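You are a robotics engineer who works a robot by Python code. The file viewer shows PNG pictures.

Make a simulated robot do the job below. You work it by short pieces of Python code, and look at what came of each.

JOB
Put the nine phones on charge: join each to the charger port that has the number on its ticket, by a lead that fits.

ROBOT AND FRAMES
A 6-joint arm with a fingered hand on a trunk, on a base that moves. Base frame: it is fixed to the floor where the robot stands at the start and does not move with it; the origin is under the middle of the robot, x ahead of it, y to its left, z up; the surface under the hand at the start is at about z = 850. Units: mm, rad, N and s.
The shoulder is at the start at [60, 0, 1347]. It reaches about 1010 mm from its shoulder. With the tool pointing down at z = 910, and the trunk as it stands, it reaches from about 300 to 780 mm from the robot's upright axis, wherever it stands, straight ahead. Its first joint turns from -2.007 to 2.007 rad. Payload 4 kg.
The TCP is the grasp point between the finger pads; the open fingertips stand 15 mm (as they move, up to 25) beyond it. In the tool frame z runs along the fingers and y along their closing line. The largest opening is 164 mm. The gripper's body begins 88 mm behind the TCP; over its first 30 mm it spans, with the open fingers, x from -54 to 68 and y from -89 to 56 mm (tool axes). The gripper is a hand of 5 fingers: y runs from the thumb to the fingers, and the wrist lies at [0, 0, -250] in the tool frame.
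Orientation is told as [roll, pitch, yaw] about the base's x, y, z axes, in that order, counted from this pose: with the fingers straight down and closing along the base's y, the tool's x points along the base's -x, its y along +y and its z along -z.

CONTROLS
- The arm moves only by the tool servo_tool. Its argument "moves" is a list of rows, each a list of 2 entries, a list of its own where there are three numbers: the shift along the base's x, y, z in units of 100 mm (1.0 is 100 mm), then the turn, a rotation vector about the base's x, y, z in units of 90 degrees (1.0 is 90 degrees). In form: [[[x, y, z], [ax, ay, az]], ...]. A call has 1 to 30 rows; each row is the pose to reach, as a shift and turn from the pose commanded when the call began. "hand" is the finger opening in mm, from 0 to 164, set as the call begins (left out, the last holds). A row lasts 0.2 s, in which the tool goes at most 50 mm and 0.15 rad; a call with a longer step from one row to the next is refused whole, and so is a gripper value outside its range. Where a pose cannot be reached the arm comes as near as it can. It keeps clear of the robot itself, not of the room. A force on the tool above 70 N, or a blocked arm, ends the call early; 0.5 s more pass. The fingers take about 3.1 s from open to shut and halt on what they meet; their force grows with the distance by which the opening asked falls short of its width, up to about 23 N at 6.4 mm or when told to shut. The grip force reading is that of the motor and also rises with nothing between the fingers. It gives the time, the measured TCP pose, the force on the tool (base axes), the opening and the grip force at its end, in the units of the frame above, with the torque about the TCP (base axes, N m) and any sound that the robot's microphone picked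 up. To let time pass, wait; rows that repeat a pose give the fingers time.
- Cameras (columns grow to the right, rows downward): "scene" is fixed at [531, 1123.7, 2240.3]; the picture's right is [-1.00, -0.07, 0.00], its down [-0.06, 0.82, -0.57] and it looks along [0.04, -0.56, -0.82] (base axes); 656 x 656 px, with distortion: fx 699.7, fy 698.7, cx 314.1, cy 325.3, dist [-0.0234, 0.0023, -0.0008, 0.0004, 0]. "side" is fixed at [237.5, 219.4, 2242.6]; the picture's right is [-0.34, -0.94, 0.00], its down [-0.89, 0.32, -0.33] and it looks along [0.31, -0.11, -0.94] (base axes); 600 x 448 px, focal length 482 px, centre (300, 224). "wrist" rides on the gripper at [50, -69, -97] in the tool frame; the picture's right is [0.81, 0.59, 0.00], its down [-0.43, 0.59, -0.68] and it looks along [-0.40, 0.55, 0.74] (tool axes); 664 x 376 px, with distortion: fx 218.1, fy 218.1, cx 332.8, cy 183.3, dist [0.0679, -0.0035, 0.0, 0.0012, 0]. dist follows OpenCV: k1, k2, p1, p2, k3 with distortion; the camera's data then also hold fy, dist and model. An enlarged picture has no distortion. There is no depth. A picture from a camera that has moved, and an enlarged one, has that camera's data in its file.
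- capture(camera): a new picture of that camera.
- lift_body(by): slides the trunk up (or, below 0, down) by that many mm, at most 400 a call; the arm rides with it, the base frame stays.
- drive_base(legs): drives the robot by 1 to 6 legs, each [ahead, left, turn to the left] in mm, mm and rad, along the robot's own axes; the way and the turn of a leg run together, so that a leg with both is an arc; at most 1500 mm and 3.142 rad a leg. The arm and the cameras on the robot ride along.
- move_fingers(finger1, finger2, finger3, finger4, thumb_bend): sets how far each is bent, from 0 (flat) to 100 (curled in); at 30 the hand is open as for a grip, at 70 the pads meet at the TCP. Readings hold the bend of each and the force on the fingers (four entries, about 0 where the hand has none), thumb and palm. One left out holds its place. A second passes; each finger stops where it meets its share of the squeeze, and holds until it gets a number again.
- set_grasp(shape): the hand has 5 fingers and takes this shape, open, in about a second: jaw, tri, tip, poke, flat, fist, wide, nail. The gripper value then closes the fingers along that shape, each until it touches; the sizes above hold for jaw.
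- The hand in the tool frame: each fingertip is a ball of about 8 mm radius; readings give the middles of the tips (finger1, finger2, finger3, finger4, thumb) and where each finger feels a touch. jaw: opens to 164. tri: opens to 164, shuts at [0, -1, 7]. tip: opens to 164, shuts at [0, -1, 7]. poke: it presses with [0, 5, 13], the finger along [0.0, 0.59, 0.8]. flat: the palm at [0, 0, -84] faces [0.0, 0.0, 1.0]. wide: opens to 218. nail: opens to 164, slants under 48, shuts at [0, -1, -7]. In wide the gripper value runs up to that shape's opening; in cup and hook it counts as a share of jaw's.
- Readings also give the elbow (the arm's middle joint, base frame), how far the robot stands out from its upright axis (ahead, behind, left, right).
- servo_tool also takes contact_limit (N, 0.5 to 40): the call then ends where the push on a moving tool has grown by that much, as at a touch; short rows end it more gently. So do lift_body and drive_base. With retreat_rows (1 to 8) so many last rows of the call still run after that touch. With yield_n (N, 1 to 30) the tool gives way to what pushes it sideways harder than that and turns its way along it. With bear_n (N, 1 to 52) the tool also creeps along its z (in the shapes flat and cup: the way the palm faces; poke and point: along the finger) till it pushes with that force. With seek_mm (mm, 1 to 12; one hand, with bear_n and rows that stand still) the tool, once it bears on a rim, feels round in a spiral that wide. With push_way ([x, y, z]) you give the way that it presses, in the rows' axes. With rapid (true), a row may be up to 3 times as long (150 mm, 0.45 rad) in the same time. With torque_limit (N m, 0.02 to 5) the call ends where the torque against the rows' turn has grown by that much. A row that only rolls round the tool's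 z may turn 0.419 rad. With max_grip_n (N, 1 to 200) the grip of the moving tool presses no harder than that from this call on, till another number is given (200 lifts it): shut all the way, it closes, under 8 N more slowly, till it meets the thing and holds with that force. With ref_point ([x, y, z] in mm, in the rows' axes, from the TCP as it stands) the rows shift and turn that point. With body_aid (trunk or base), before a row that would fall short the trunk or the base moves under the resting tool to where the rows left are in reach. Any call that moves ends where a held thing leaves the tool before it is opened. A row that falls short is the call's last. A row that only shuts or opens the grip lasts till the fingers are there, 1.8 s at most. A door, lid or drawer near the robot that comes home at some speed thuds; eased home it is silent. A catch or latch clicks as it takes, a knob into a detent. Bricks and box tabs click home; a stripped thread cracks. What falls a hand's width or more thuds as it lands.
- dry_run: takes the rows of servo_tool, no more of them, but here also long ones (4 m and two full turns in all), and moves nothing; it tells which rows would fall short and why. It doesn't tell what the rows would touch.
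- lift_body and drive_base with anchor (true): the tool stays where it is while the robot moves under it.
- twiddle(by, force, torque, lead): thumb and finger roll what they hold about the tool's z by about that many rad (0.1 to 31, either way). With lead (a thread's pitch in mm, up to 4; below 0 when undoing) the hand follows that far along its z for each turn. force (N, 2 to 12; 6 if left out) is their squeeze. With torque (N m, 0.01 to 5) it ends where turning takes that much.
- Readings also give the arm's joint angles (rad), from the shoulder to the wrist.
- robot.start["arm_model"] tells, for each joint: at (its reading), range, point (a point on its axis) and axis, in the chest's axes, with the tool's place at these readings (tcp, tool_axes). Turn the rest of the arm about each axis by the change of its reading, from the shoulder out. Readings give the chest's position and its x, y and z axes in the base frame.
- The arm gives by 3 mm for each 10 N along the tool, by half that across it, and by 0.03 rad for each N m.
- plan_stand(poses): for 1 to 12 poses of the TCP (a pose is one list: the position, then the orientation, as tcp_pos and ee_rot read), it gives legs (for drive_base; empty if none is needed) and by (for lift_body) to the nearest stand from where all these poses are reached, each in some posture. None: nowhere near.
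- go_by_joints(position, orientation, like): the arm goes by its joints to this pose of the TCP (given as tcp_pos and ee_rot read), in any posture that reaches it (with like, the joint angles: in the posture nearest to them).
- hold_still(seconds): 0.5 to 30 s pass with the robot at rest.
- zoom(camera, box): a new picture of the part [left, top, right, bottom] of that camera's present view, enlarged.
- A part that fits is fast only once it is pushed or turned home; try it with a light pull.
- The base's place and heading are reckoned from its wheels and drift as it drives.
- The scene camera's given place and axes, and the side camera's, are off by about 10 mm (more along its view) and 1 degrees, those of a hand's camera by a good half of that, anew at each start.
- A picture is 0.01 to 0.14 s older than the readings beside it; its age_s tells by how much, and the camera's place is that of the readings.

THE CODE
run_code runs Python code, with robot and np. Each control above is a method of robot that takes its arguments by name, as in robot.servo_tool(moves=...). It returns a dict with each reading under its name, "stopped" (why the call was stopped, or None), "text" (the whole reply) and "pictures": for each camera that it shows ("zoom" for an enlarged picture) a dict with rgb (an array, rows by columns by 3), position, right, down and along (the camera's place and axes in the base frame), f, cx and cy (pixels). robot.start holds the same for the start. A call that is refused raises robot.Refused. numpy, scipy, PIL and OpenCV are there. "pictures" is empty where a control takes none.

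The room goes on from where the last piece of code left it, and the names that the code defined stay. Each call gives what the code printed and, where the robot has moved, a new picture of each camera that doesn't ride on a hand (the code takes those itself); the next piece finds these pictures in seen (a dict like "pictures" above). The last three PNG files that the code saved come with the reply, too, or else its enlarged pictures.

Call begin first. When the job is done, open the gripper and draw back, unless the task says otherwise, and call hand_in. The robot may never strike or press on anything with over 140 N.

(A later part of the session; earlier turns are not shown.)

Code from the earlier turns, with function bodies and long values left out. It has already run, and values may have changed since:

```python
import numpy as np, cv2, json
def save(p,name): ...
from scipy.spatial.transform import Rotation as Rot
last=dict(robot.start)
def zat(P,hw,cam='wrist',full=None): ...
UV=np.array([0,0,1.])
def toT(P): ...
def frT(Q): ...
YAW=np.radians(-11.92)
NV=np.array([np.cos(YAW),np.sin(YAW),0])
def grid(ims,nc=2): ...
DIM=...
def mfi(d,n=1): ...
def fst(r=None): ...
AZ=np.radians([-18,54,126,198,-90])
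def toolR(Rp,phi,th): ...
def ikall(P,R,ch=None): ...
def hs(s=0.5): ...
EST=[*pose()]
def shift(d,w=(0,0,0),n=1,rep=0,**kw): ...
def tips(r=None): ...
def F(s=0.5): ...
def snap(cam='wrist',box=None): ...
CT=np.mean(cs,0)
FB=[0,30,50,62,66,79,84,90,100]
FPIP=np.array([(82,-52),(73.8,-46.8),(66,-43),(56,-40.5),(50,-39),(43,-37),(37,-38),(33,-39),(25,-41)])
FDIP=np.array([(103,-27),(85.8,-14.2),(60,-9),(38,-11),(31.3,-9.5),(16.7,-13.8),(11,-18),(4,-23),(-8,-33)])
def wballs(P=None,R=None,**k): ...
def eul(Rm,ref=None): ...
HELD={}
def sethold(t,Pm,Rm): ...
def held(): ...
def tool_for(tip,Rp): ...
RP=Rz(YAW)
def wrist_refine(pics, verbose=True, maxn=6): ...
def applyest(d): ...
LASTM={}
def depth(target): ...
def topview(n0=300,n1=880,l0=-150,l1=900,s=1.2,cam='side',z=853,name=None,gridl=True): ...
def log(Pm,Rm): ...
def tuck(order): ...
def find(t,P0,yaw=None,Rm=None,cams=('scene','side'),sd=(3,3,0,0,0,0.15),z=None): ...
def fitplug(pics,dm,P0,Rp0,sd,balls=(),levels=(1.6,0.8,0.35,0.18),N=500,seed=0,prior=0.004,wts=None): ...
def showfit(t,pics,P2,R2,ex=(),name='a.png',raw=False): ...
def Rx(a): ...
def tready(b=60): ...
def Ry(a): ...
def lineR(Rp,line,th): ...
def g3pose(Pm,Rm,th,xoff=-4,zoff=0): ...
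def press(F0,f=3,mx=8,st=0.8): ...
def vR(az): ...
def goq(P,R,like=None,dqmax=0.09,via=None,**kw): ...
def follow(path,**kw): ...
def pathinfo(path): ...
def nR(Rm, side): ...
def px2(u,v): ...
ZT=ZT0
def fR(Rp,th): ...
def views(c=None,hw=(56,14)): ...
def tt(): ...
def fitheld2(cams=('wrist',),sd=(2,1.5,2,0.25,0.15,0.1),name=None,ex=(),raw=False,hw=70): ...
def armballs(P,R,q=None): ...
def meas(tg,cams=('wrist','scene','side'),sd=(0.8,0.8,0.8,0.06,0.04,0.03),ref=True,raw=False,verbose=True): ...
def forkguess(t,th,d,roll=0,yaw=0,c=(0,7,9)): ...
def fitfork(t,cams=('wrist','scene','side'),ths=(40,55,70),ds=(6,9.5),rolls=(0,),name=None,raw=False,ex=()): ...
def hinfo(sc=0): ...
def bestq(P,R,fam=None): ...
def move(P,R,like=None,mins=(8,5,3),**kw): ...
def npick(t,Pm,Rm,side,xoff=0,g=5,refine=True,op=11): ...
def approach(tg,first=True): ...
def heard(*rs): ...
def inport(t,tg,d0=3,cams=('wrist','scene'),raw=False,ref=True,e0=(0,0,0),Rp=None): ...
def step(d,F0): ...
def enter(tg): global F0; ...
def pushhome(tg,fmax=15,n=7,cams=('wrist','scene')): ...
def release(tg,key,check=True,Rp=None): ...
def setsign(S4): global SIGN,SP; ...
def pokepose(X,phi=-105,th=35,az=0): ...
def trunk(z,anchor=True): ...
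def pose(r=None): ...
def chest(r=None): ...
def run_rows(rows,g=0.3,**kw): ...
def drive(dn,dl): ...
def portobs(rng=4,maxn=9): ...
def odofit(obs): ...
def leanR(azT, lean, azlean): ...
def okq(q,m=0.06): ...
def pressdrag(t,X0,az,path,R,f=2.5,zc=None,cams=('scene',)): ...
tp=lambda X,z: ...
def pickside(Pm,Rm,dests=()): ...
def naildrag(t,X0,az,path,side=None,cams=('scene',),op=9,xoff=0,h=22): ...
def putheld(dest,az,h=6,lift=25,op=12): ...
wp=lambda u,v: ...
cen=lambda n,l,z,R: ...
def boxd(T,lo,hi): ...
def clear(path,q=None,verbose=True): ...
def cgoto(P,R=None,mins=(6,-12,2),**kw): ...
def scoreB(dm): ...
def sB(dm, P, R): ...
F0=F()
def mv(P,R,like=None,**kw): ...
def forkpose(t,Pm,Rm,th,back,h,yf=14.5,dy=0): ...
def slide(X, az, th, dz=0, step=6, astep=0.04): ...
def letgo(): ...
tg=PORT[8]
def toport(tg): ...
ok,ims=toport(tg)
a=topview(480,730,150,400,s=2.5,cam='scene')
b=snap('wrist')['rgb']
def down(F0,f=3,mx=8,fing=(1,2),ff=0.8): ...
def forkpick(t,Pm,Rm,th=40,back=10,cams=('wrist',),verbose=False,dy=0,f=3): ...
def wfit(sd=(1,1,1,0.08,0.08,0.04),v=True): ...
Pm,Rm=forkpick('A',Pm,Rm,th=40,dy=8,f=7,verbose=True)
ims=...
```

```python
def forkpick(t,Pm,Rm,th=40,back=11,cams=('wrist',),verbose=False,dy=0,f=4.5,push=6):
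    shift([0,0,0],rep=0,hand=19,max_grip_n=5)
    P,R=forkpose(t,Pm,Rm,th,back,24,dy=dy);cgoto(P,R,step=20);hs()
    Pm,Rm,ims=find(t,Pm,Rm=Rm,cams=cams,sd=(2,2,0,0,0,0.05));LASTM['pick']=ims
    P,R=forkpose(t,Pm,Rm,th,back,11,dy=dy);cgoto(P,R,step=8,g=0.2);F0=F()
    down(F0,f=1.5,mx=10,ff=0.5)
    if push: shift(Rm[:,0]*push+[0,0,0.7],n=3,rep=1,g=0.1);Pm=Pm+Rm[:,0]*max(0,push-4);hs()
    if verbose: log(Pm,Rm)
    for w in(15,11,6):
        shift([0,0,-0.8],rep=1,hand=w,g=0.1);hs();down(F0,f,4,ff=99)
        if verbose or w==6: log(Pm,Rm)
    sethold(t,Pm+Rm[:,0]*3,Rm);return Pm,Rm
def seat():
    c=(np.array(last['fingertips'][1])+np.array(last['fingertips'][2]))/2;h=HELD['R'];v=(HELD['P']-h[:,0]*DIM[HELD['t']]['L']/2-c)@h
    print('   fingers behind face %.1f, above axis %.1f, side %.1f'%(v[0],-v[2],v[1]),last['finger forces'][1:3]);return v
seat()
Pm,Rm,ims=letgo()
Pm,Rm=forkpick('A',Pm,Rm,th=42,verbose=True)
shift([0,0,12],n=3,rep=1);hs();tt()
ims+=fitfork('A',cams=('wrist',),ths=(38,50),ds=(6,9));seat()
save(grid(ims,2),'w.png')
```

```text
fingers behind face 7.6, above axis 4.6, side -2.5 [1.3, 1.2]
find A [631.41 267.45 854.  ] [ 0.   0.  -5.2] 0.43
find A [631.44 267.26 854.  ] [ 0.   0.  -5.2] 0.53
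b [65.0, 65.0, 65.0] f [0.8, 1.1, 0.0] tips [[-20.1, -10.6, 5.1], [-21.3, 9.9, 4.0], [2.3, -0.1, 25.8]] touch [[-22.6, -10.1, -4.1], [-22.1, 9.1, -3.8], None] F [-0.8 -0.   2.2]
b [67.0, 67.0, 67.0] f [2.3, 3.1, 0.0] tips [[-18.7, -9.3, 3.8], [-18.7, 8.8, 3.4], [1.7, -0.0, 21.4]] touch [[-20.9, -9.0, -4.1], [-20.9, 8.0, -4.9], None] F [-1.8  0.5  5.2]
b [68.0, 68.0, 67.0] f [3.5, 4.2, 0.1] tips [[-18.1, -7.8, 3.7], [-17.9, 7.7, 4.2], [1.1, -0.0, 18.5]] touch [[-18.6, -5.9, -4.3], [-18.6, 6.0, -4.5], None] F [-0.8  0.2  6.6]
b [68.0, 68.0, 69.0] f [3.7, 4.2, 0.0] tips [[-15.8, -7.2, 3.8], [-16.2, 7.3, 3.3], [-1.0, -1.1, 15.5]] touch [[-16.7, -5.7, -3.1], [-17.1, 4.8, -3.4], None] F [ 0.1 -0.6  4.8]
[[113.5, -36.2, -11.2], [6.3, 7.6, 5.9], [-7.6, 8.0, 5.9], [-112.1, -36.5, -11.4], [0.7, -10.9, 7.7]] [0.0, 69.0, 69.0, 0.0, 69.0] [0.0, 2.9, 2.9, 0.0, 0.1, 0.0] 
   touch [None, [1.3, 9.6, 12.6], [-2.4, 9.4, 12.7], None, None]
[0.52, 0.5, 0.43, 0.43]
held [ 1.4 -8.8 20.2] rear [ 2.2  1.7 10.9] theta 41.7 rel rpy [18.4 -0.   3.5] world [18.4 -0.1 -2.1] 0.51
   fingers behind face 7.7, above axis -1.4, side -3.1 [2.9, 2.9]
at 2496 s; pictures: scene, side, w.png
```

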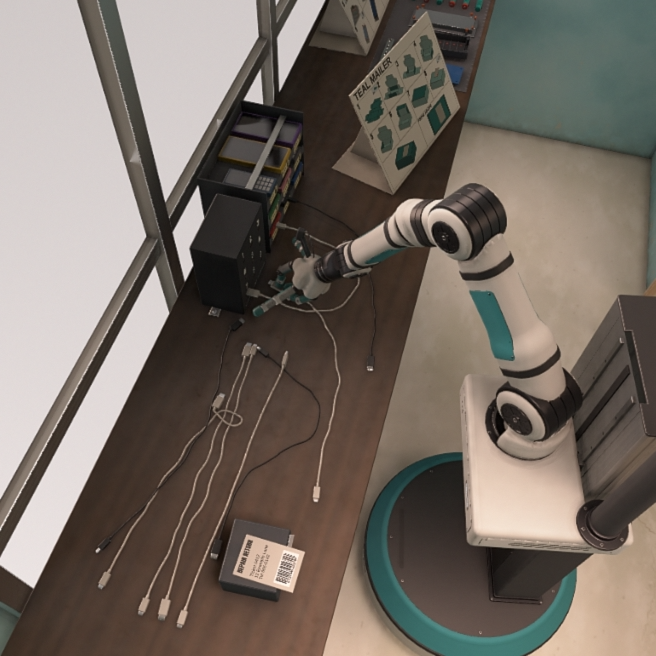

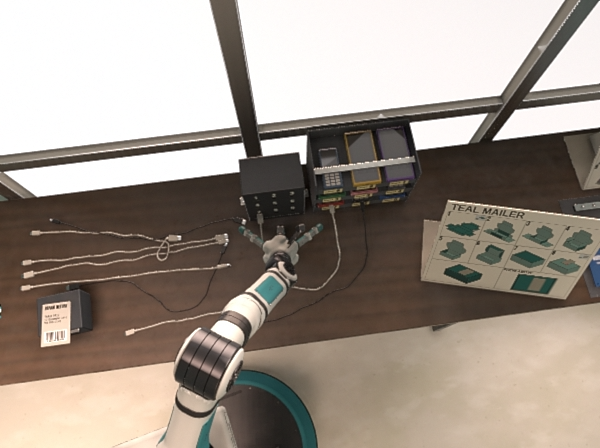

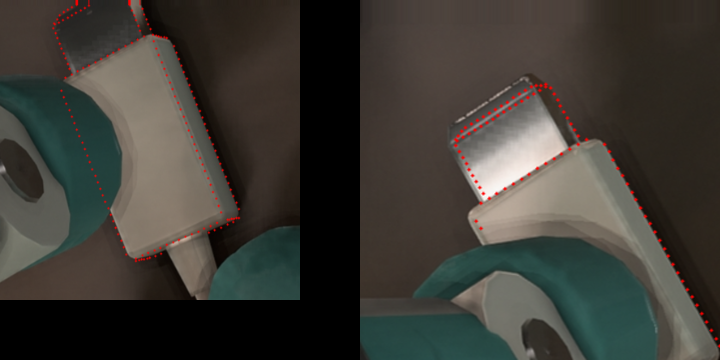

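```python
cgoto(frT([615,274,914]),fR(RP,43),step=8,astep=0.04);hs();tt()
applyest(wrist_refine(None,True))
ims=fitfork('A',cams=('wrist','scene','side'),ths=(35,45),ds=(6,9));seat()
save(grid(ims,3),'w.png')
```

```text
[[113.5, -36.2, -11.2], [5.7, 8.8, 7.3], [-6.8, 9.1, 7.2], [-113.1, -37.3, -10.5], [-0.2, -10.3, 5.8]] [0.0, 68.0, 68.0, 0.0, 69.0] [0.0, 3.0, 2.8, 0.0, 0.0, 0.0] 
   touch [None, [0.7, 11.0, 13.1], [-2.4, 11.0, 13.8], None, None]
ports [('c', 8), ('c', 4)] corr [ 0.56 -0.08 -0.44] [-0.   0.4 -0.1] res [-0. -0.  0. -0.]
[0.48, 0.47, 0.47, 0.46]
held [-0.6 -7.3 22.8] rear [-0.9  5.4 16.8] theta 25.0 rel rpy [ 0.9  0.  -1.2] world [  1.3 -17.9  -1.2] 0.47
   fingers behind face 7.3, above axis 7.2, side 0.4 [3.0, 2.8]
at 2498 s; pictures: scene, side, w.png
```

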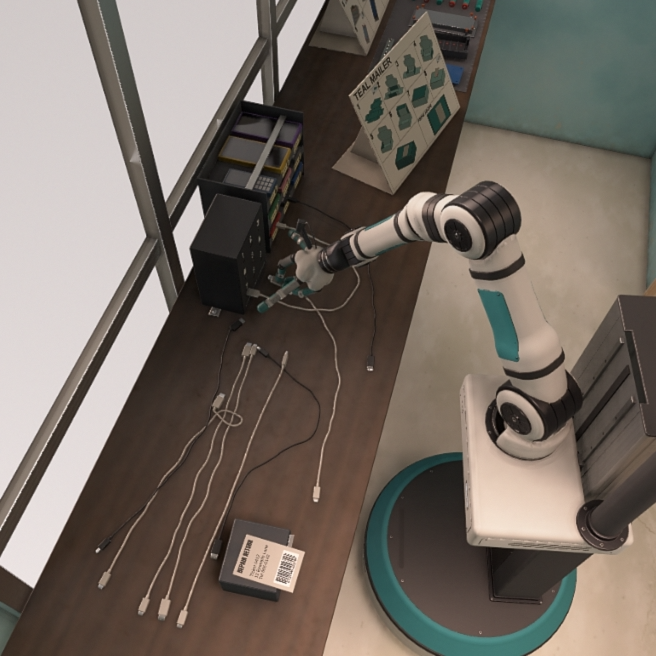

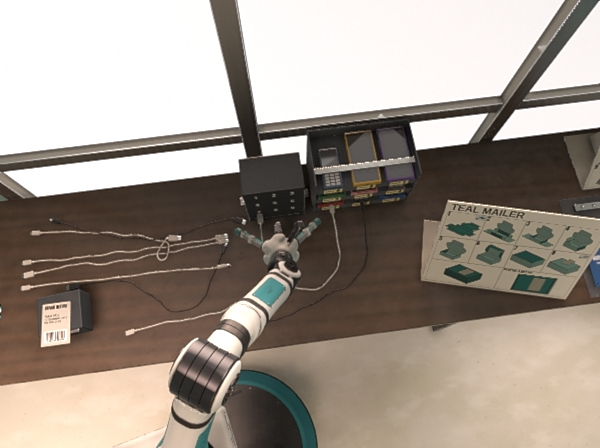

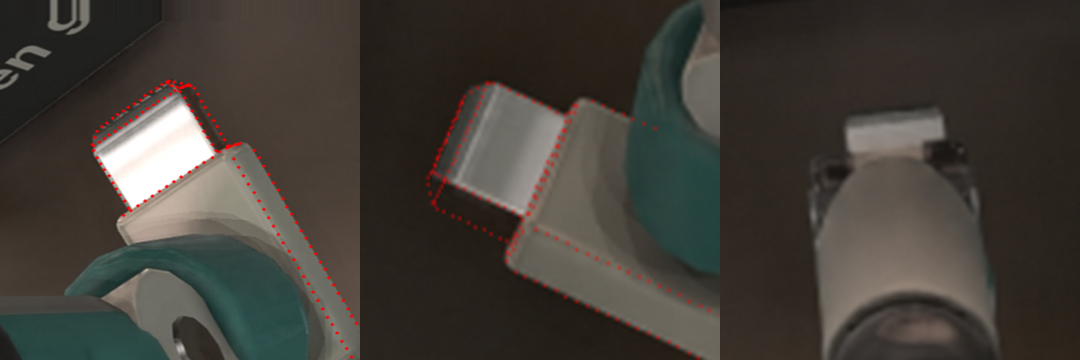

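```python
def fclear(P,R):
    B=wballs(P,R);T=np.array([toT(c) for c,r in B]);rr=np.array([r for c,r in B]);d=boxd(T,(693.5,-132,850),(870,357,1063))-rr;i=np.argsort(d)[:4]
    return [(int(k),round(float(d[k]),1)) for k in i]
for pit in(0,5,8,12,17):
    Rp=RP@Rot.from_euler('y',-pit,degrees=True).as_matrix()
    print(pit,[fclear(*tool_for(tg+NV*d,Rp)) for d in(0,9)])
print(FB,FPIP,FDIP,CT)
save(grid(views(held()[0],hw=(56,24)),2) if False else snap()['rgb'],'w.png')
```

```text
0 [[(69, -1.2), (0, -0.5), (40, -0.1), (1, 4.5)], [(69, -10.2), (0, -9.5), (40, -9.1), (1, -4.5)]]
5 [[(0, 3.3), (40, 6.2), (1, 8.8), (39, 10.0)], [(0, -5.7), (40, -2.8), (1, -0.2), (39, 1.0)]]
8 [[(0, 5.6), (40, 9.9), (1, 11.4), (39, 12.8)], [(0, -3.4), (40, 0.9), (1, 2.4), (39, 3.8)]]
12 [[(0, 8.6), (1, 14.7), (40, 14.8), (38, 15.7)], [(0, -0.4), (1, 5.7), (40, 5.8), (38, 6.7)]]
17 [[(0, 12.2), (38, 18.6), (1, 18.7), (37, 20.2)], [(0, 3.2), (38, 9.6), (1, 9.7), (37, 11.2)]]
[0, 30, 50, 62, 66, 79, 84, 90, 100] [[ 82.  -52. ]
 [ 73.8 -46.8]
 [ 66.  -43. ]
 [ 56.  -40.5]
 [ 50.  -39. ]
 [ 43.  -37. ]
 [ 37.  -38. ]
 [ 33.  -39. ]
 [ 25.  -41. ]] [[103.  -27. ]
 [ 85.8 -14.2]
 [ 60.   -9. ]
 [ 38.  -11. ]
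 [ 31.3  -9.5]
 [ 16.7 -13.8]
 [ 11.  -18. ]
 [  4.  -23. ]
 [ -8.  -33. ]] [ 51.09 -67.62 -93.81]
at 2498 s; pictures: w.png
```

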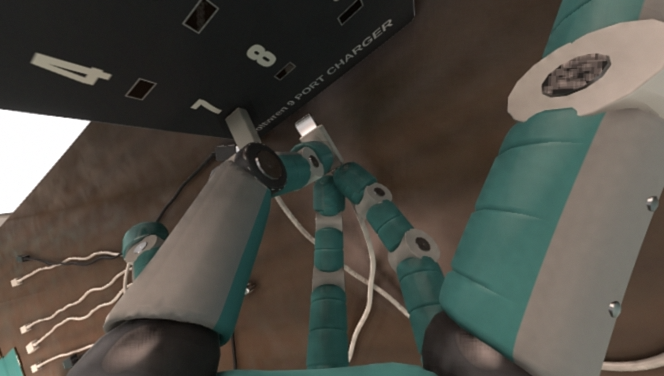

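```python
def theta(): h=HELD['R'];return np.degrees(np.arctan2(h[2,0],-h[1,0]))
def Rpit(p,y=0): return RP@Rot.from_euler('zy',[y,-p],degrees=True).as_matrix()
def alive(): return LASTM['sc']>0.22 and max(last['finger forces'][1:3])>0.15
def toport(tg,thmin=33):
    pit=lambda: max(0,thmin-theta())
    P,R=tool_for(tg-15*NV+1*UV,Rpit(pit()));cgoto(P,R,step=8,astep=0.04);hs(0.6)
    ims=meas(tg,cams=('wrist','scene'),sd=(1.2,1,1.5,0.12,0.1,0.06),verbose=False);hinfo();seat()
    if not alive(): print('bad hold');return False,ims
    P,R=tool_for(tg-4*NV,Rpit(pit()));cgoto(P,R,step=4,astep=0.03,g=0.1,mins=(6,-12,0));hs(0.6);ok=False
    for k in range(6):
        ims=meas(tg,cams=('wrist','scene'),verbose=False);d=depth(tg);e=eul(held()[1])+[0,pit(),0]
        if not alive(): print('bad hold');return False,ims
        if HELD['t']=='B': e[0]=0
        if np.abs(e).max()>3.5: P,R=tool_for(tg-3.5*NV,Rpit(pit()));cgoto(P,R,step=3,astep=0.03,g=0.0,mins=(6,-12,0));hs(0.5);continue
        if np.abs(d[1:]).max()<0.7: ok=True;break
        shift(frT([min(0,-2.5-d[0]),-d[1]*0.75,-d[2]*0.75]),rep=1,g=0.0);hs(0.5)
    if not ok: return False,ims
    global F0;F0=F(0.5);t=HELD['t']
    for k in range(7):
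        Fm,h,r=step([-d[0] if k==0 else 1.3,0,0],F0)
        if Fm[0]<-1.8 or h or r['stopped']: break
    ims=ims+inport(t,tg,2,e0=eul(held()[1]));d=depth(tg)
    return d[0]>=1 and np.abs(d[1:]).max()<1.5,ims
ok,ims=toport(tg);print(ok);tt()
save(grid(ims,2),'w.png')
```

```text
tip [-14.2   -1.74   3.72] rpy [ -2.8 -10.2  -1.1] sc 0.36 held [ 0.2 -8.3 21.4]
held [ 0.2 -8.3 21.4] rear [-0.4  4.5 15.9] theta 23.1 rel rpy [-2.3  0.  -2.4] world [ -2.8 -10.2  -1.1] 0
   fingers behind face 8.5, above axis 7.4, side 0.7 [2.6, 3.3]
tip [-3.53 -5.34 -4.33] rpy [ 1.3 -7.  -7.6] sc 0.33 held [ 2.7 -7.2 23.5]
clear [344.  42.  -8.]
Traceback (most recent call last):
  File "code193", line 24, in <module>
    ok,ims=toport(tg);print(ok);tt()
           ~~~~~~^^^^
  File "code193", line 14, in toport
    if np.abs(e).max()>3.5: P,R=tool_for(tg-3.5*NV,Rpit(pit()));cgoto(P,R,step=3,astep=0.03,g=0.0,mins=(6,-12,0));hs(0.5);continue
                                                                ~~~~~^^^^^^^^^^^^^^^^^^^^^^^^^^^^^^^^^^^^^^^^^^^^
  File "code154", line 14, in cgoto
    if any(a<b for a,b in zip(m,mins)): print('clear',np.round(m));raise RuntimeError('too close')
                                                                   ^^^^^^^^^^^^^^^^^^^^^^^^^^^^^^^
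RuntimeError: too close
at 2503 s; pictures: scene, side, 4071_zoom.png, 4073_zoom.png, 4075_zoom.png
```

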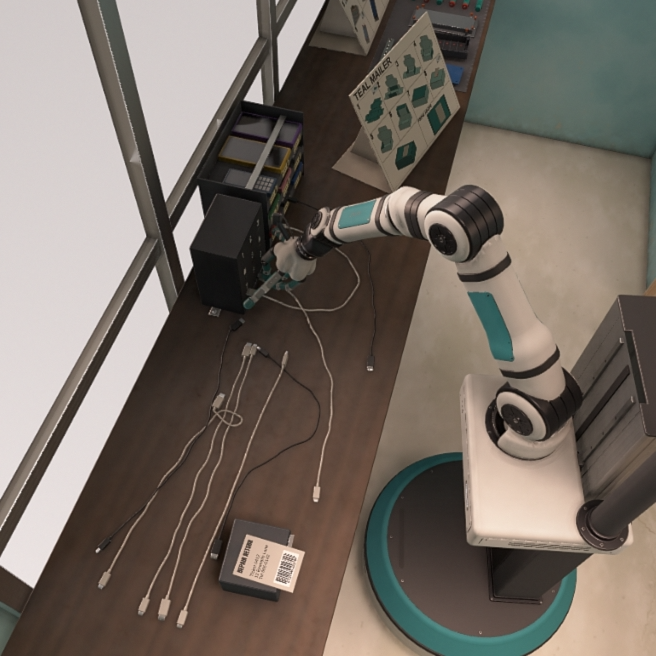

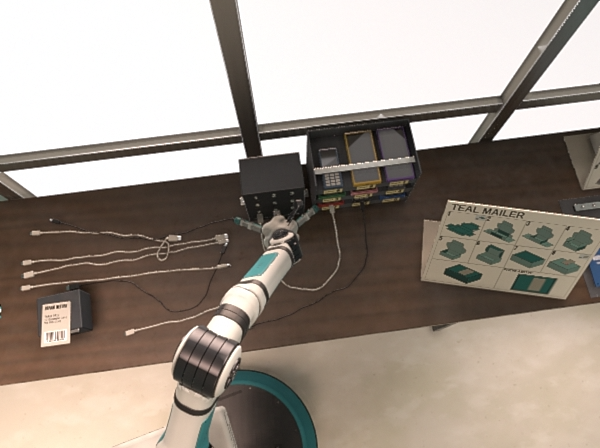

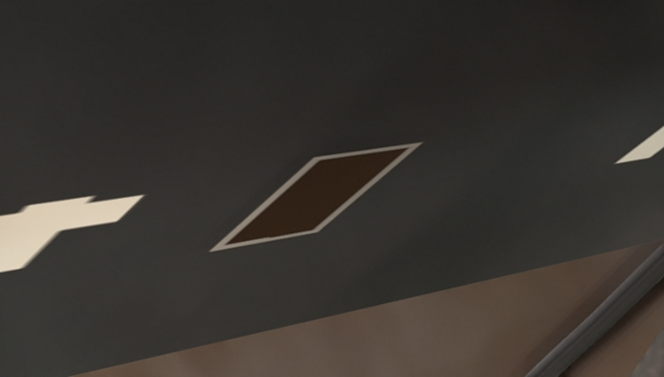

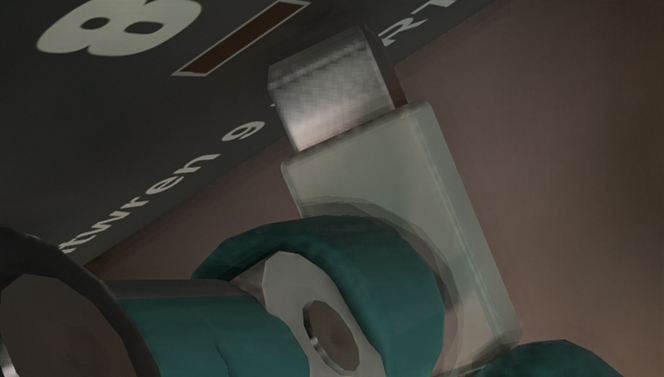

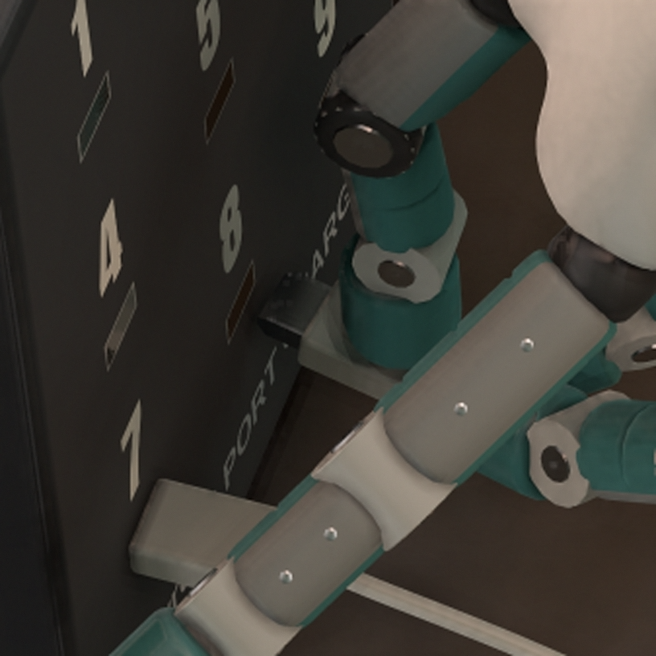

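```python
def handfor(tip,thmin=33,ymax=3):
    h=HELD['R'];th=theta();e=eul(fR(np.eye(3),th)@h,np.eye(3))   # roll, 0, yaw of plug relative to a square hand
    yres=e[2]-np.clip(e[2],-ymax,ymax);Rp=Rpit(max(0,thmin-th),yres)
    if HELD['t']=='B': Rp=Rp@Rx(np.radians(e[0]))
    return tool_for(tip,Rp)+(Rp,)
def lineup(tg,n=6,thmin=33):
    for k in range(n):
        ims=meas(tg,cams=('wrist','scene'),sd=(1,1,1,0.07,0.06,0.05),verbose=False);d=depth(tg)
        if not alive(): print('bad hold');return False,ims
        P,R,Rp=handfor(tg-3.5*NV,thmin);a=np.degrees(Rot.from_matrix(R@EST[1].T).magnitude())
        if a>4: cgoto(P,R,step=3,astep=0.03,g=0.0,mins=(6,-12,-1));hs(0.5);continue
        if np.abs(d[1:]).max()<0.7 and d[0]>-5: return True,ims
        shift(frT([(-2.8-d[0])*(1 if d[0]>-2.8 else 0.6),-d[1]*0.75,-d[2]*0.75]),rep=1,g=0.0);hs(0.5)
    return False,ims
def feed(tg,fl=1.8):
    global F0;F0=F(0.5);t=HELD['t'];d=depth(tg)
    for k in range(7):
        Fm,h,r=step([-d[0] if k==0 else 1.3,0,0],F0)
        if Fm[0]<-fl or h or r['stopped']: break
    ims=inport(t,tg,2,e0=eul(held()[1]));d=depth(tg)
    return d[0]>=1 and np.abs(d[1:]).max()<1.5,ims
def toport(tg,thmin=33):
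    P,R,_=handfor(tg-15*NV,thmin);cgoto(P,R,step=8,astep=0.04);hs(0.6)
    ims=meas(tg,cams=('wrist','scene'),sd=(1.2,1,1.5,0.12,0.1,0.06),verbose=False);hinfo();seat()
    if not alive(): print('bad hold');return False,ims
    P,R,_=handfor(tg-4.5*NV,thmin);cgoto(P,R,step=4,astep=0.03,g=0.1,mins=(6,-12,-1));hs(0.6)
    ok,ims=lineup(tg,thmin=thmin)
    if not ok: return False,ims
    ok,i2=feed(tg);return ok,ims+i2
ok,ims=lineup(tg);print(ok);hinfo();tt()
if ok: ok,i2=feed(tg);ims+=i2;print(ok);hinfo();tt()
save(grid(ims,2),'w.png')
```

```text
tip [-3.51 -5.33 -4.31] rpy [ 1.2 -7.1 -7.6] sc 0.37 held [ 2.7 -7.2 23.5]
tip [-2.7  -2.96 -0.13] rpy [ 0.1 -6.6 -9. ] sc 0.35 held [ 3.4 -8.3 22.6]
tip [-2.12  0.78 -6.28] rpy [-2.5 -1.2 -6.6] sc 0.32 held [ 2.7 -7.2 26.3]
tip [ 1.   -0.9  -1.84] rpy [-5.3 -3.4 -0.7] sc 0.13 held [ 6.6 -8.6 29.2]
bad hold
False
held [ 6.6 -8.6 29.2] rear [ 5.8  3.5 22.3] theta 29.5 rel rpy [-7.3  0.  -3.1] world [-5.3 -3.4 -0.7] 0
[[113.5, -36.2, -11.2], [6.0, 7.9, 7.0], [-5.8, 9.3, 7.2], [-113.1, -37.3, -10.5], [-0.2, -10.3, 5.8]] [0.0, 69.0, 68.0, 0.0, 69.0] [0.1, 0.1, 0.1, 0.0, 0.0, 0.0] 
   touch None
at 2509 s; pictures: scene, side, w.png
```

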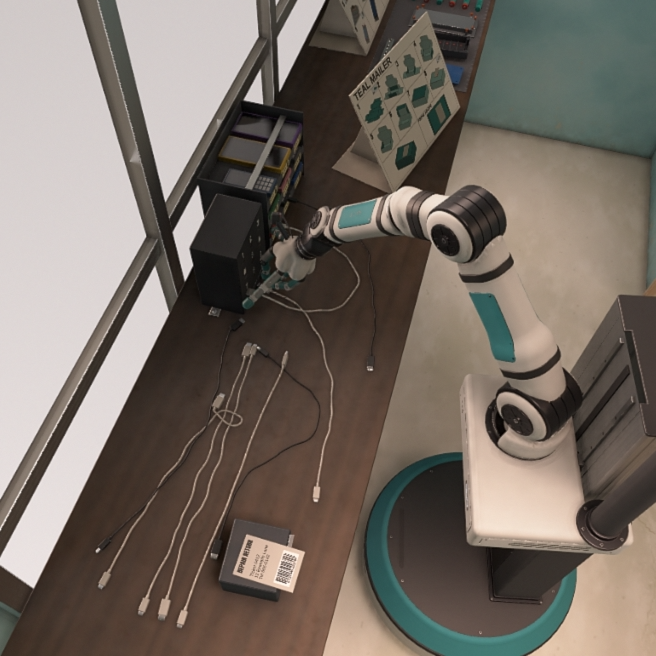

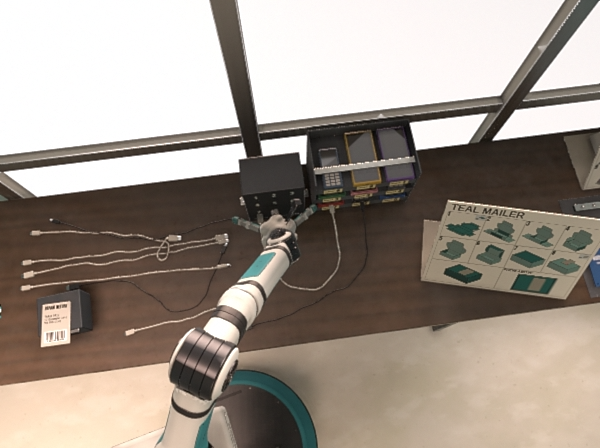

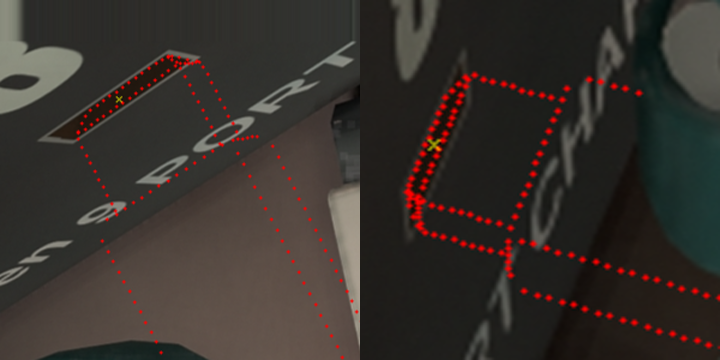

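```python
HELD.clear();cgoto(frT([590,274,950]),fR(RP,38),step=15,hand=19,mins=(6,-12,-3));hs()
print(np.degrees(AZ))
def rR(Rp,th): return toolR(Rp,np.pi/2,np.radians(th))
print((RP.T@rR(RP,30)).round(2))
for X in([670,274,910],[670,-80,910],[670,-80,1040],[670,324,1020],[550,300,860],[600,900,860]):
    print(X,[q.round(2).tolist() for q in ikall(frT(X),rR(RP,30))])
mv(frT([500,300,1020]),vR(-90));mv(frT([520,300,1020]),rR(RP,25));hs()
topview(480,730,150,400,s=2.5,cam='scene',name='w.png')
```

```text
[-18.  54. 126. 198. -90.]
[[ 0.    0.87  0.5 ]
 [ 1.   -0.    0.  ]
 [ 0.    0.5  -0.87]]
[670, 274, 910] [[0.72, 0.68, 0.0, 1.67, 0.65, 0.41, -1.06], [0.72, 0.68, 0.0, 1.67, -2.49, -0.41, 2.08]]
[670, -80, 910] []
[670, -80, 1040] []
[670, 324, 1020] [[0.64, 0.45, 0.0, 1.71, 0.42, 0.53, -0.74], [0.64, 0.45, 0.0, 1.71, -2.73, -0.53, 2.41]]
[550, 300, 860] [[0.8, 0.56, 0.0, 2.07, 1.35, 0.28, -1.86], [0.8, 0.56, 0.0, 2.07, -1.79, -0.28, 1.28]]
[600, 900, 860] [[-0.47, 0.74, 0.0, 1.71, -0.9, 0.42, 1.48], [-0.47, 0.74, 0.0, 1.71, 2.24, -0.42, -1.66]]
at 2521 s; pictures: scene, side, w.png
```

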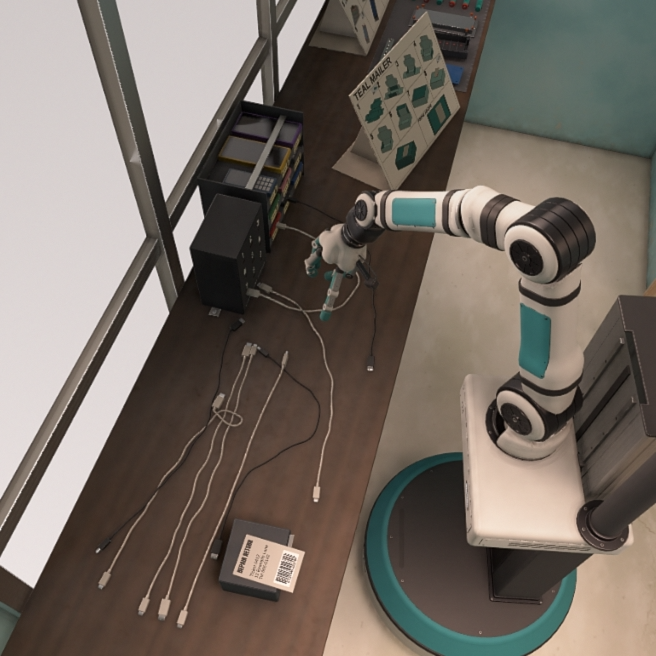

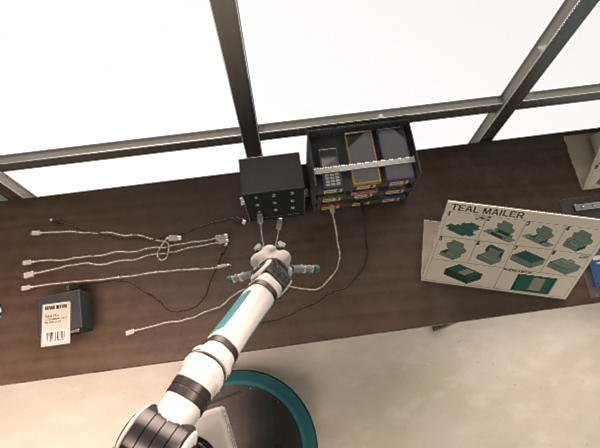

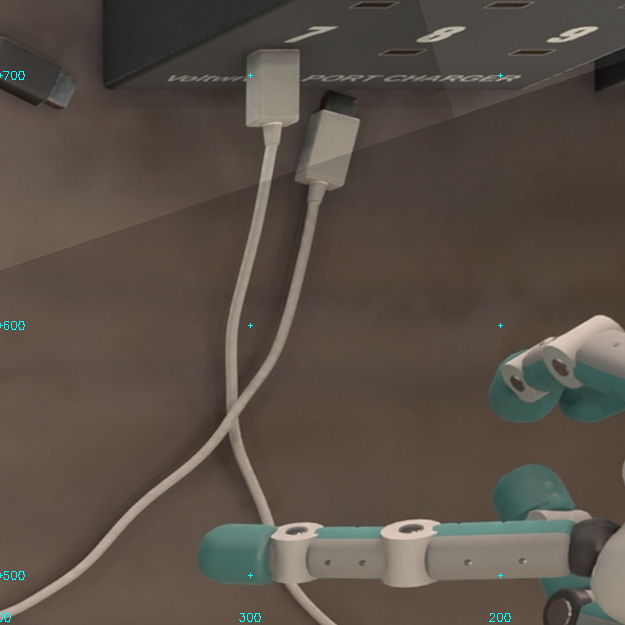

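```python
shift([0,0,0],rep=2,hand=120,max_grip_n=200);hs();fst()
tuck([4]);fst();a=snap()['rgb']
mfi({1:58,2:58});fst();b=snap()['rgb']
tuck([3]);fst();tuck([0]);fst();c=snap()['rgb']
for v in(58,60,62,64): mfi({1:v,2:v});fst()
d=snap()['rgb']
save(grid([a,b,c,d],2),'w.png')
z=zat(EST[0]-EST[1][:,2]*30,60,'scene');save(z,'w2.png')
```

```text
[0.0, 41.0, 41.0, 0.0, 42.0] [[113.5, -36.2, -11.2], [39.6, 55.0, 6.9], [-40.0, 54.6, 7.1], [-113.1, -37.3, -10.5], [0.5, -68.3, 6.3]] [0.0, 0.1, 0.0, 0.0, 0.0, 0.0] 0.0 116.5
[0.0, 41.0, 41.0, 0.0, 100.0] [[113.5, -36.2, -11.2], [39.6, 55.0, 6.9], [-40.0, 54.6, 7.1], [-113.1, -37.3, -10.5], [-0.2, 27.7, -39.6]] [0.1, 0.0, 0.0, 0.0, 0.0, 0.0] 0.1 118.2
[0.0, 56.0, 56.0, 0.0, 100.0] [[113.5, -36.2, -11.2], [21.5, 29.4, 6.9], [-21.5, 29.4, 6.3], [-113.1, -37.3, -10.5], [0.2, 27.6, -41.4]] [0.0, 0.0, 0.0, 0.0, 0.1, 0.0] 0.0 118.7
[0.0, 57.0, 57.0, 91.0, 100.0] [[113.5, -36.2, -11.2], [21.0, 29.0, 6.1], [-20.1, 28.2, 5.7], [17.2, 6.8, -29.9], [0.5, 29.9, -44.7]] [0.0, 0.0, 0.1, 0.0, 0.1, 0.0] 0.0 120.5
[80.0, 57.0, 57.0, 91.0, 100.0] [[-5.3, 2.1, -10.7], [21.0, 29.0, 6.1], [-20.1, 28.2, 5.7], [16.6, 6.9, -29.7], [0.3, 30.3, -48.4]] [0.0, 0.0, 0.0, 0.1, 0.0, 0.0] 0.0 32.4
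[80.0, 57.0, 57.0, 91.0, 100.0] [[-6.4, 2.4, -11.0], [21.0, 29.0, 6.1], [-20.1, 28.2, 5.7], [16.6, 6.9, -29.7], [-0.1, 30.2, -47.8]] [0.0, 0.1, 0.0, 0.0, 0.1, 0.0] 0.0 32.4
[80.0, 60.0, 60.0, 92.0, 100.0] [[-6.4, 2.4, -11.0], [16.4, 22.5, 5.7], [-16.9, 22.7, 5.8], [17.1, 6.3, -31.3], [0.7, 31.9, -48.0]] [0.1, 0.0, 0.0, 0.1, 0.0, 0.1] 0.3 32.4
[80.0, 62.0, 62.0, 92.0, 100.0] [[-6.4, 2.4, -11.0], [13.3, 19.4, 6.4], [-14.1, 20.5, 6.1], [17.1, 6.3, -31.3], [0.7, 31.9, -48.0]] [0.0, 0.0, 0.0, 0.1, 0.0, 0.0] 0.0 32.4
[80.0, 64.0, 64.0, 92.0, 100.0] [[-6.4, 2.4, -11.0], [11.7, 16.2, 7.1], [-11.9, 15.8, 5.9], [17.1, 6.3, -31.3], [0.7, 31.9, -48.0]] [0.1, 0.0, 0.0, 0.0, 0.0, 0.0] 0.1 32.4
at 2544 s; pictures: scene, side, w.png, w2.png
```

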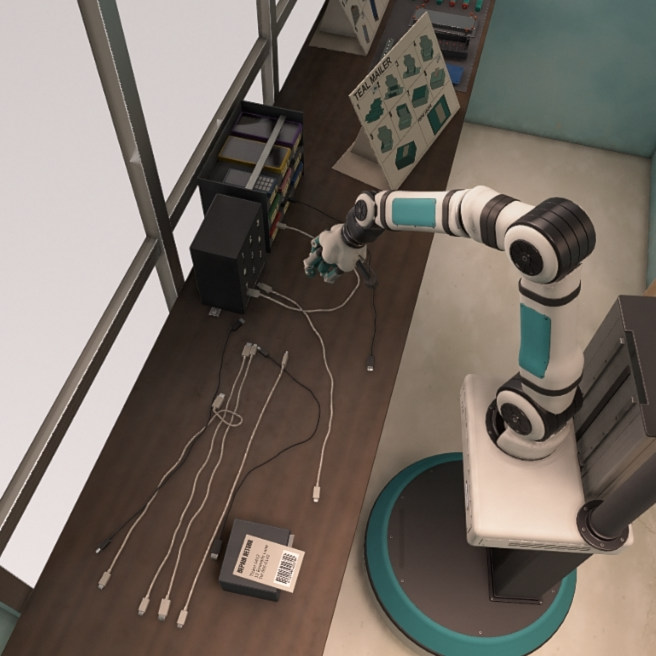

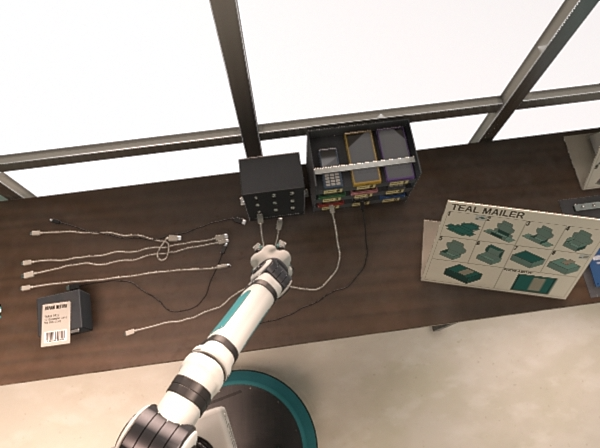

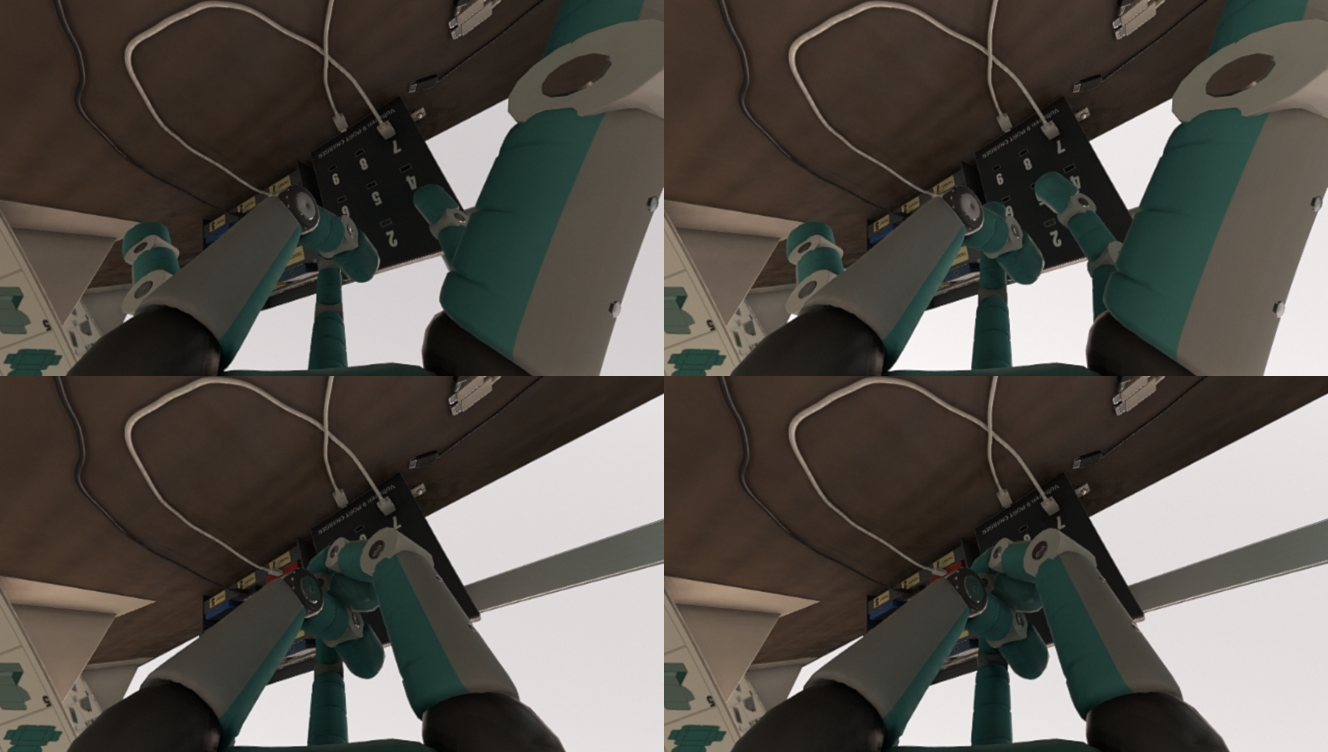

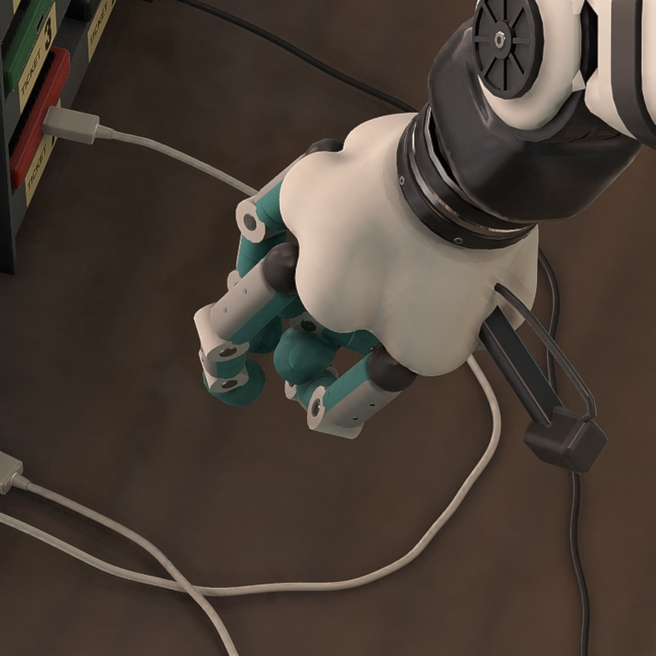

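```python
mfi({1:54,2:54});mfi({1:58,2:58});fst()
mv(frT([520,300,1020]),vR(-90));mv(frT([540,290,1000]),fR(RP,45));hs()
print(np.round(last['joint angles'],2))
def mid(): return (np.array(last['fingertips'][1])+np.array(last['fingertips'][2]))/2
def bpose(t,Pm,Rm,th,xo,h,m=None):
    R=fR(Rm,th);C=Pm+Rm[:,0]*xo;C[2]=ZT+h
    return C-R@(mid() if m is None else m)*np.array([1,1,1]),R
Pm,Rm,ims=find('A',frT([669,269,854]),yaw=YAW-0.25,cams=('scene',),sd=(4,4,0,0,0,0.15))
P,R=bpose('A',Pm,Rm,45,-50,30,m=np.array([0,28,6.5]));cgoto(P,R,step=20);hs()
Pm,Rm,i2=find('A',Pm,Rm=Rm,cams=('wrist',),sd=(3,3,0,0,0,0.05))
save(grid(ims+i2,2),'w.png');save(snap()['rgb'],'w2.png')
```

```text
[80.0, 57.0, 57.0, 92.0, 100.0] [[-6.4, 2.4, -11.0], [19.2, 28.2, 5.8], [-21.8, 28.4, 6.0], [17.1, 6.3, -31.3], [0.7, 31.9, -48.0]] [0.0, 0.0, 0.0, 0.0, 0.1, 0.0] 0.0 31.8
[ 0.91  0.23  0.    2.22 -1.65 -0.46 -2.01]
find A [669.51 269.84 854.  ] [  0.    0.  -14.3] 0.46
find A [668.77 268.77 854.  ] [  0.    0.  -14.4] 0.55
at 2558 s; pictures: scene, side, w.png, w2.png
```

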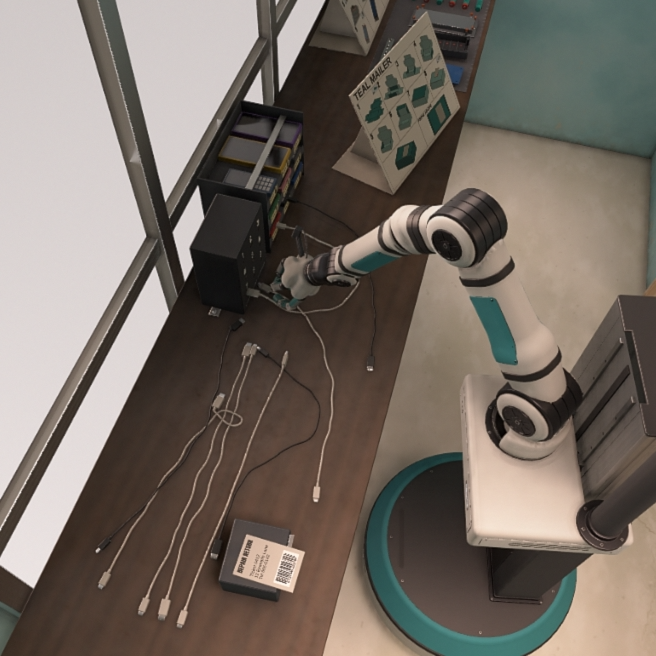

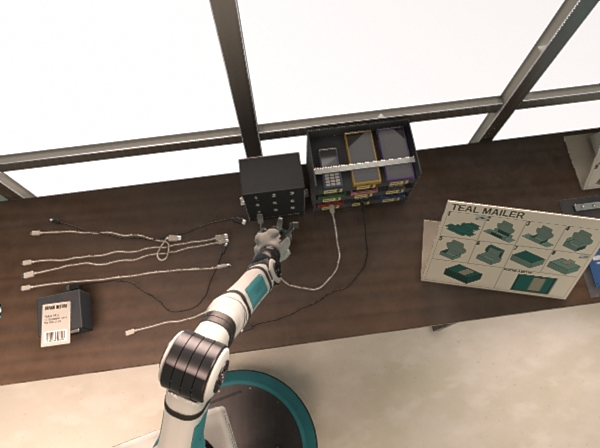

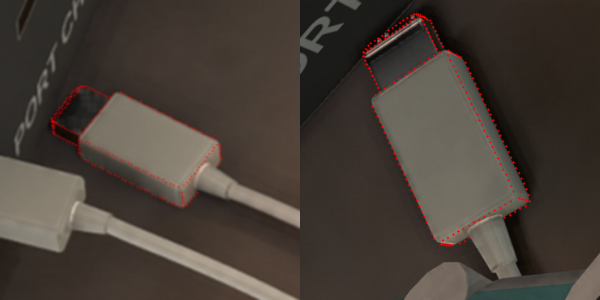

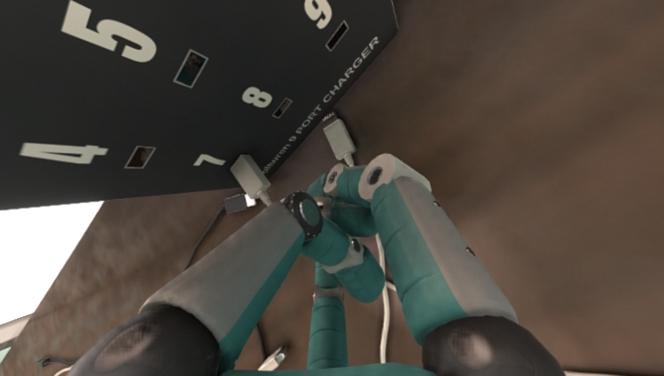

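```python
def dn(F0,f,mx=10,st=0.9):
    for i in range(mx):
        Fm=F()-F0
        if Fm[2]>f: break
        shift([0,0,-st],rep=1,g=0.1)
def blog(Pm,Rm):
    T=(tips()-Pm)@Rm;tc=last.get('touch') or [None]*5
    print('b',last['bend'][1:3],'f',last['finger forces'][1:3],'tips',T[1:3].round(1).tolist(),'touch',[None if tc[i] is None else ((EST[0]+EST[1]@np.array(tc[i])-Pm)@Rm).round(1).tolist() for i in (1,2)],'F',(np.array(last.get('mean force',last['wrist_force']))@Rm).round(1))
m=np.array([0,28.3,6.2])
P,R=bpose('A',Pm,Rm,45,-11.5,26,m=m);cgoto(P,R,step=12)
P,R=bpose('A',Pm,Rm,45,-11.5,11,m=m);cgoto(P,R,step=6,g=0.2);F0=F();dn(F0,1.5);blog(Pm,Rm)
mfi({1:60,2:60});hs();blog(Pm,Rm);dn(F0,4);blog(Pm,Rm)
mfi({1:70,2:70});hs();blog(Pm,Rm);fst()
sethold('A',Pm,Rm);shift([0,0,12],n=3,rep=1);hs();blog(*held());fst()
save(grid(views(held()[0]+held()[1][:,0]*8,hw=(70,24))[:1],1),'w.png');save(zat(held()[0],24,'scene'),'w2.png')
```

```text
b [57.0, 57.0] f [3.3, 2.1] tips [[-10.3, -19.8, 3.1], [-10.7, 20.6, 3.7]] touch [[-12.9, -20.0, -4.6], [-11.8, 20.6, -5.4]] F [-1.  -0.3  5. ]
b [60.0, 60.0] f [0.0, 0.1] tips [[-5.7, -15.7, 7.0], [-6.7, 16.0, 7.6]] touch [None, None] F [-0.3  0.1  0.2]
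b [60.0, 60.0] f [2.0, 2.2] tips [[-8.4, -16.6, 3.6], [-7.8, 18.9, 4.1]] touch [[-9.1, -15.9, -5.4], [-8.6, 18.4, -5.0]] F [-0.2 -0.7  4.4]
b [62.0, 62.0] f [2.3, 1.8] tips [[-1.7, -13.8, 4.8], [-1.6, 13.9, 5.3]] touch [[-1.6, -7.4, 4.6], [-3.0, 7.7, 5.1]] F [-2.7  0.1  0.8]
[81.0, 62.0, 62.0, 93.0, 100.0] [[-7.2, 3.2, -10.8], [14.4, 17.9, 9.5], [-13.3, 17.5, 9.2], [17.2, 6.1, -32.7], [0.4, 32.0, -48.9]] [0.0, 2.3, 1.8, 0.0, 0.1, 0.0] 2.2 33.2
b [63.0, 63.0] f [2.2, 2.0] tips [[1.0, -12.4, 7.9], [-0.4, 12.5, 5.8]] touch [[1.2, -6.2, 4.2], [3.5, 8.9, -1.8]] F [-1.4  0.1 -0.4]
[81.0, 63.0, 63.0, 93.0, 100.0] [[-7.2, 3.2, -10.8], [13.0, 13.9, 9.2], [-11.9, 16.3, 9.8], [17.2, 6.1, -32.7], [0.2, 31.3, -49.5]] [0.1, 2.2, 2.0, 0.0, 0.0, 0.0] 1.9 33.5
at 2578 s; pictures: scene, side, w.png, w2.png
```

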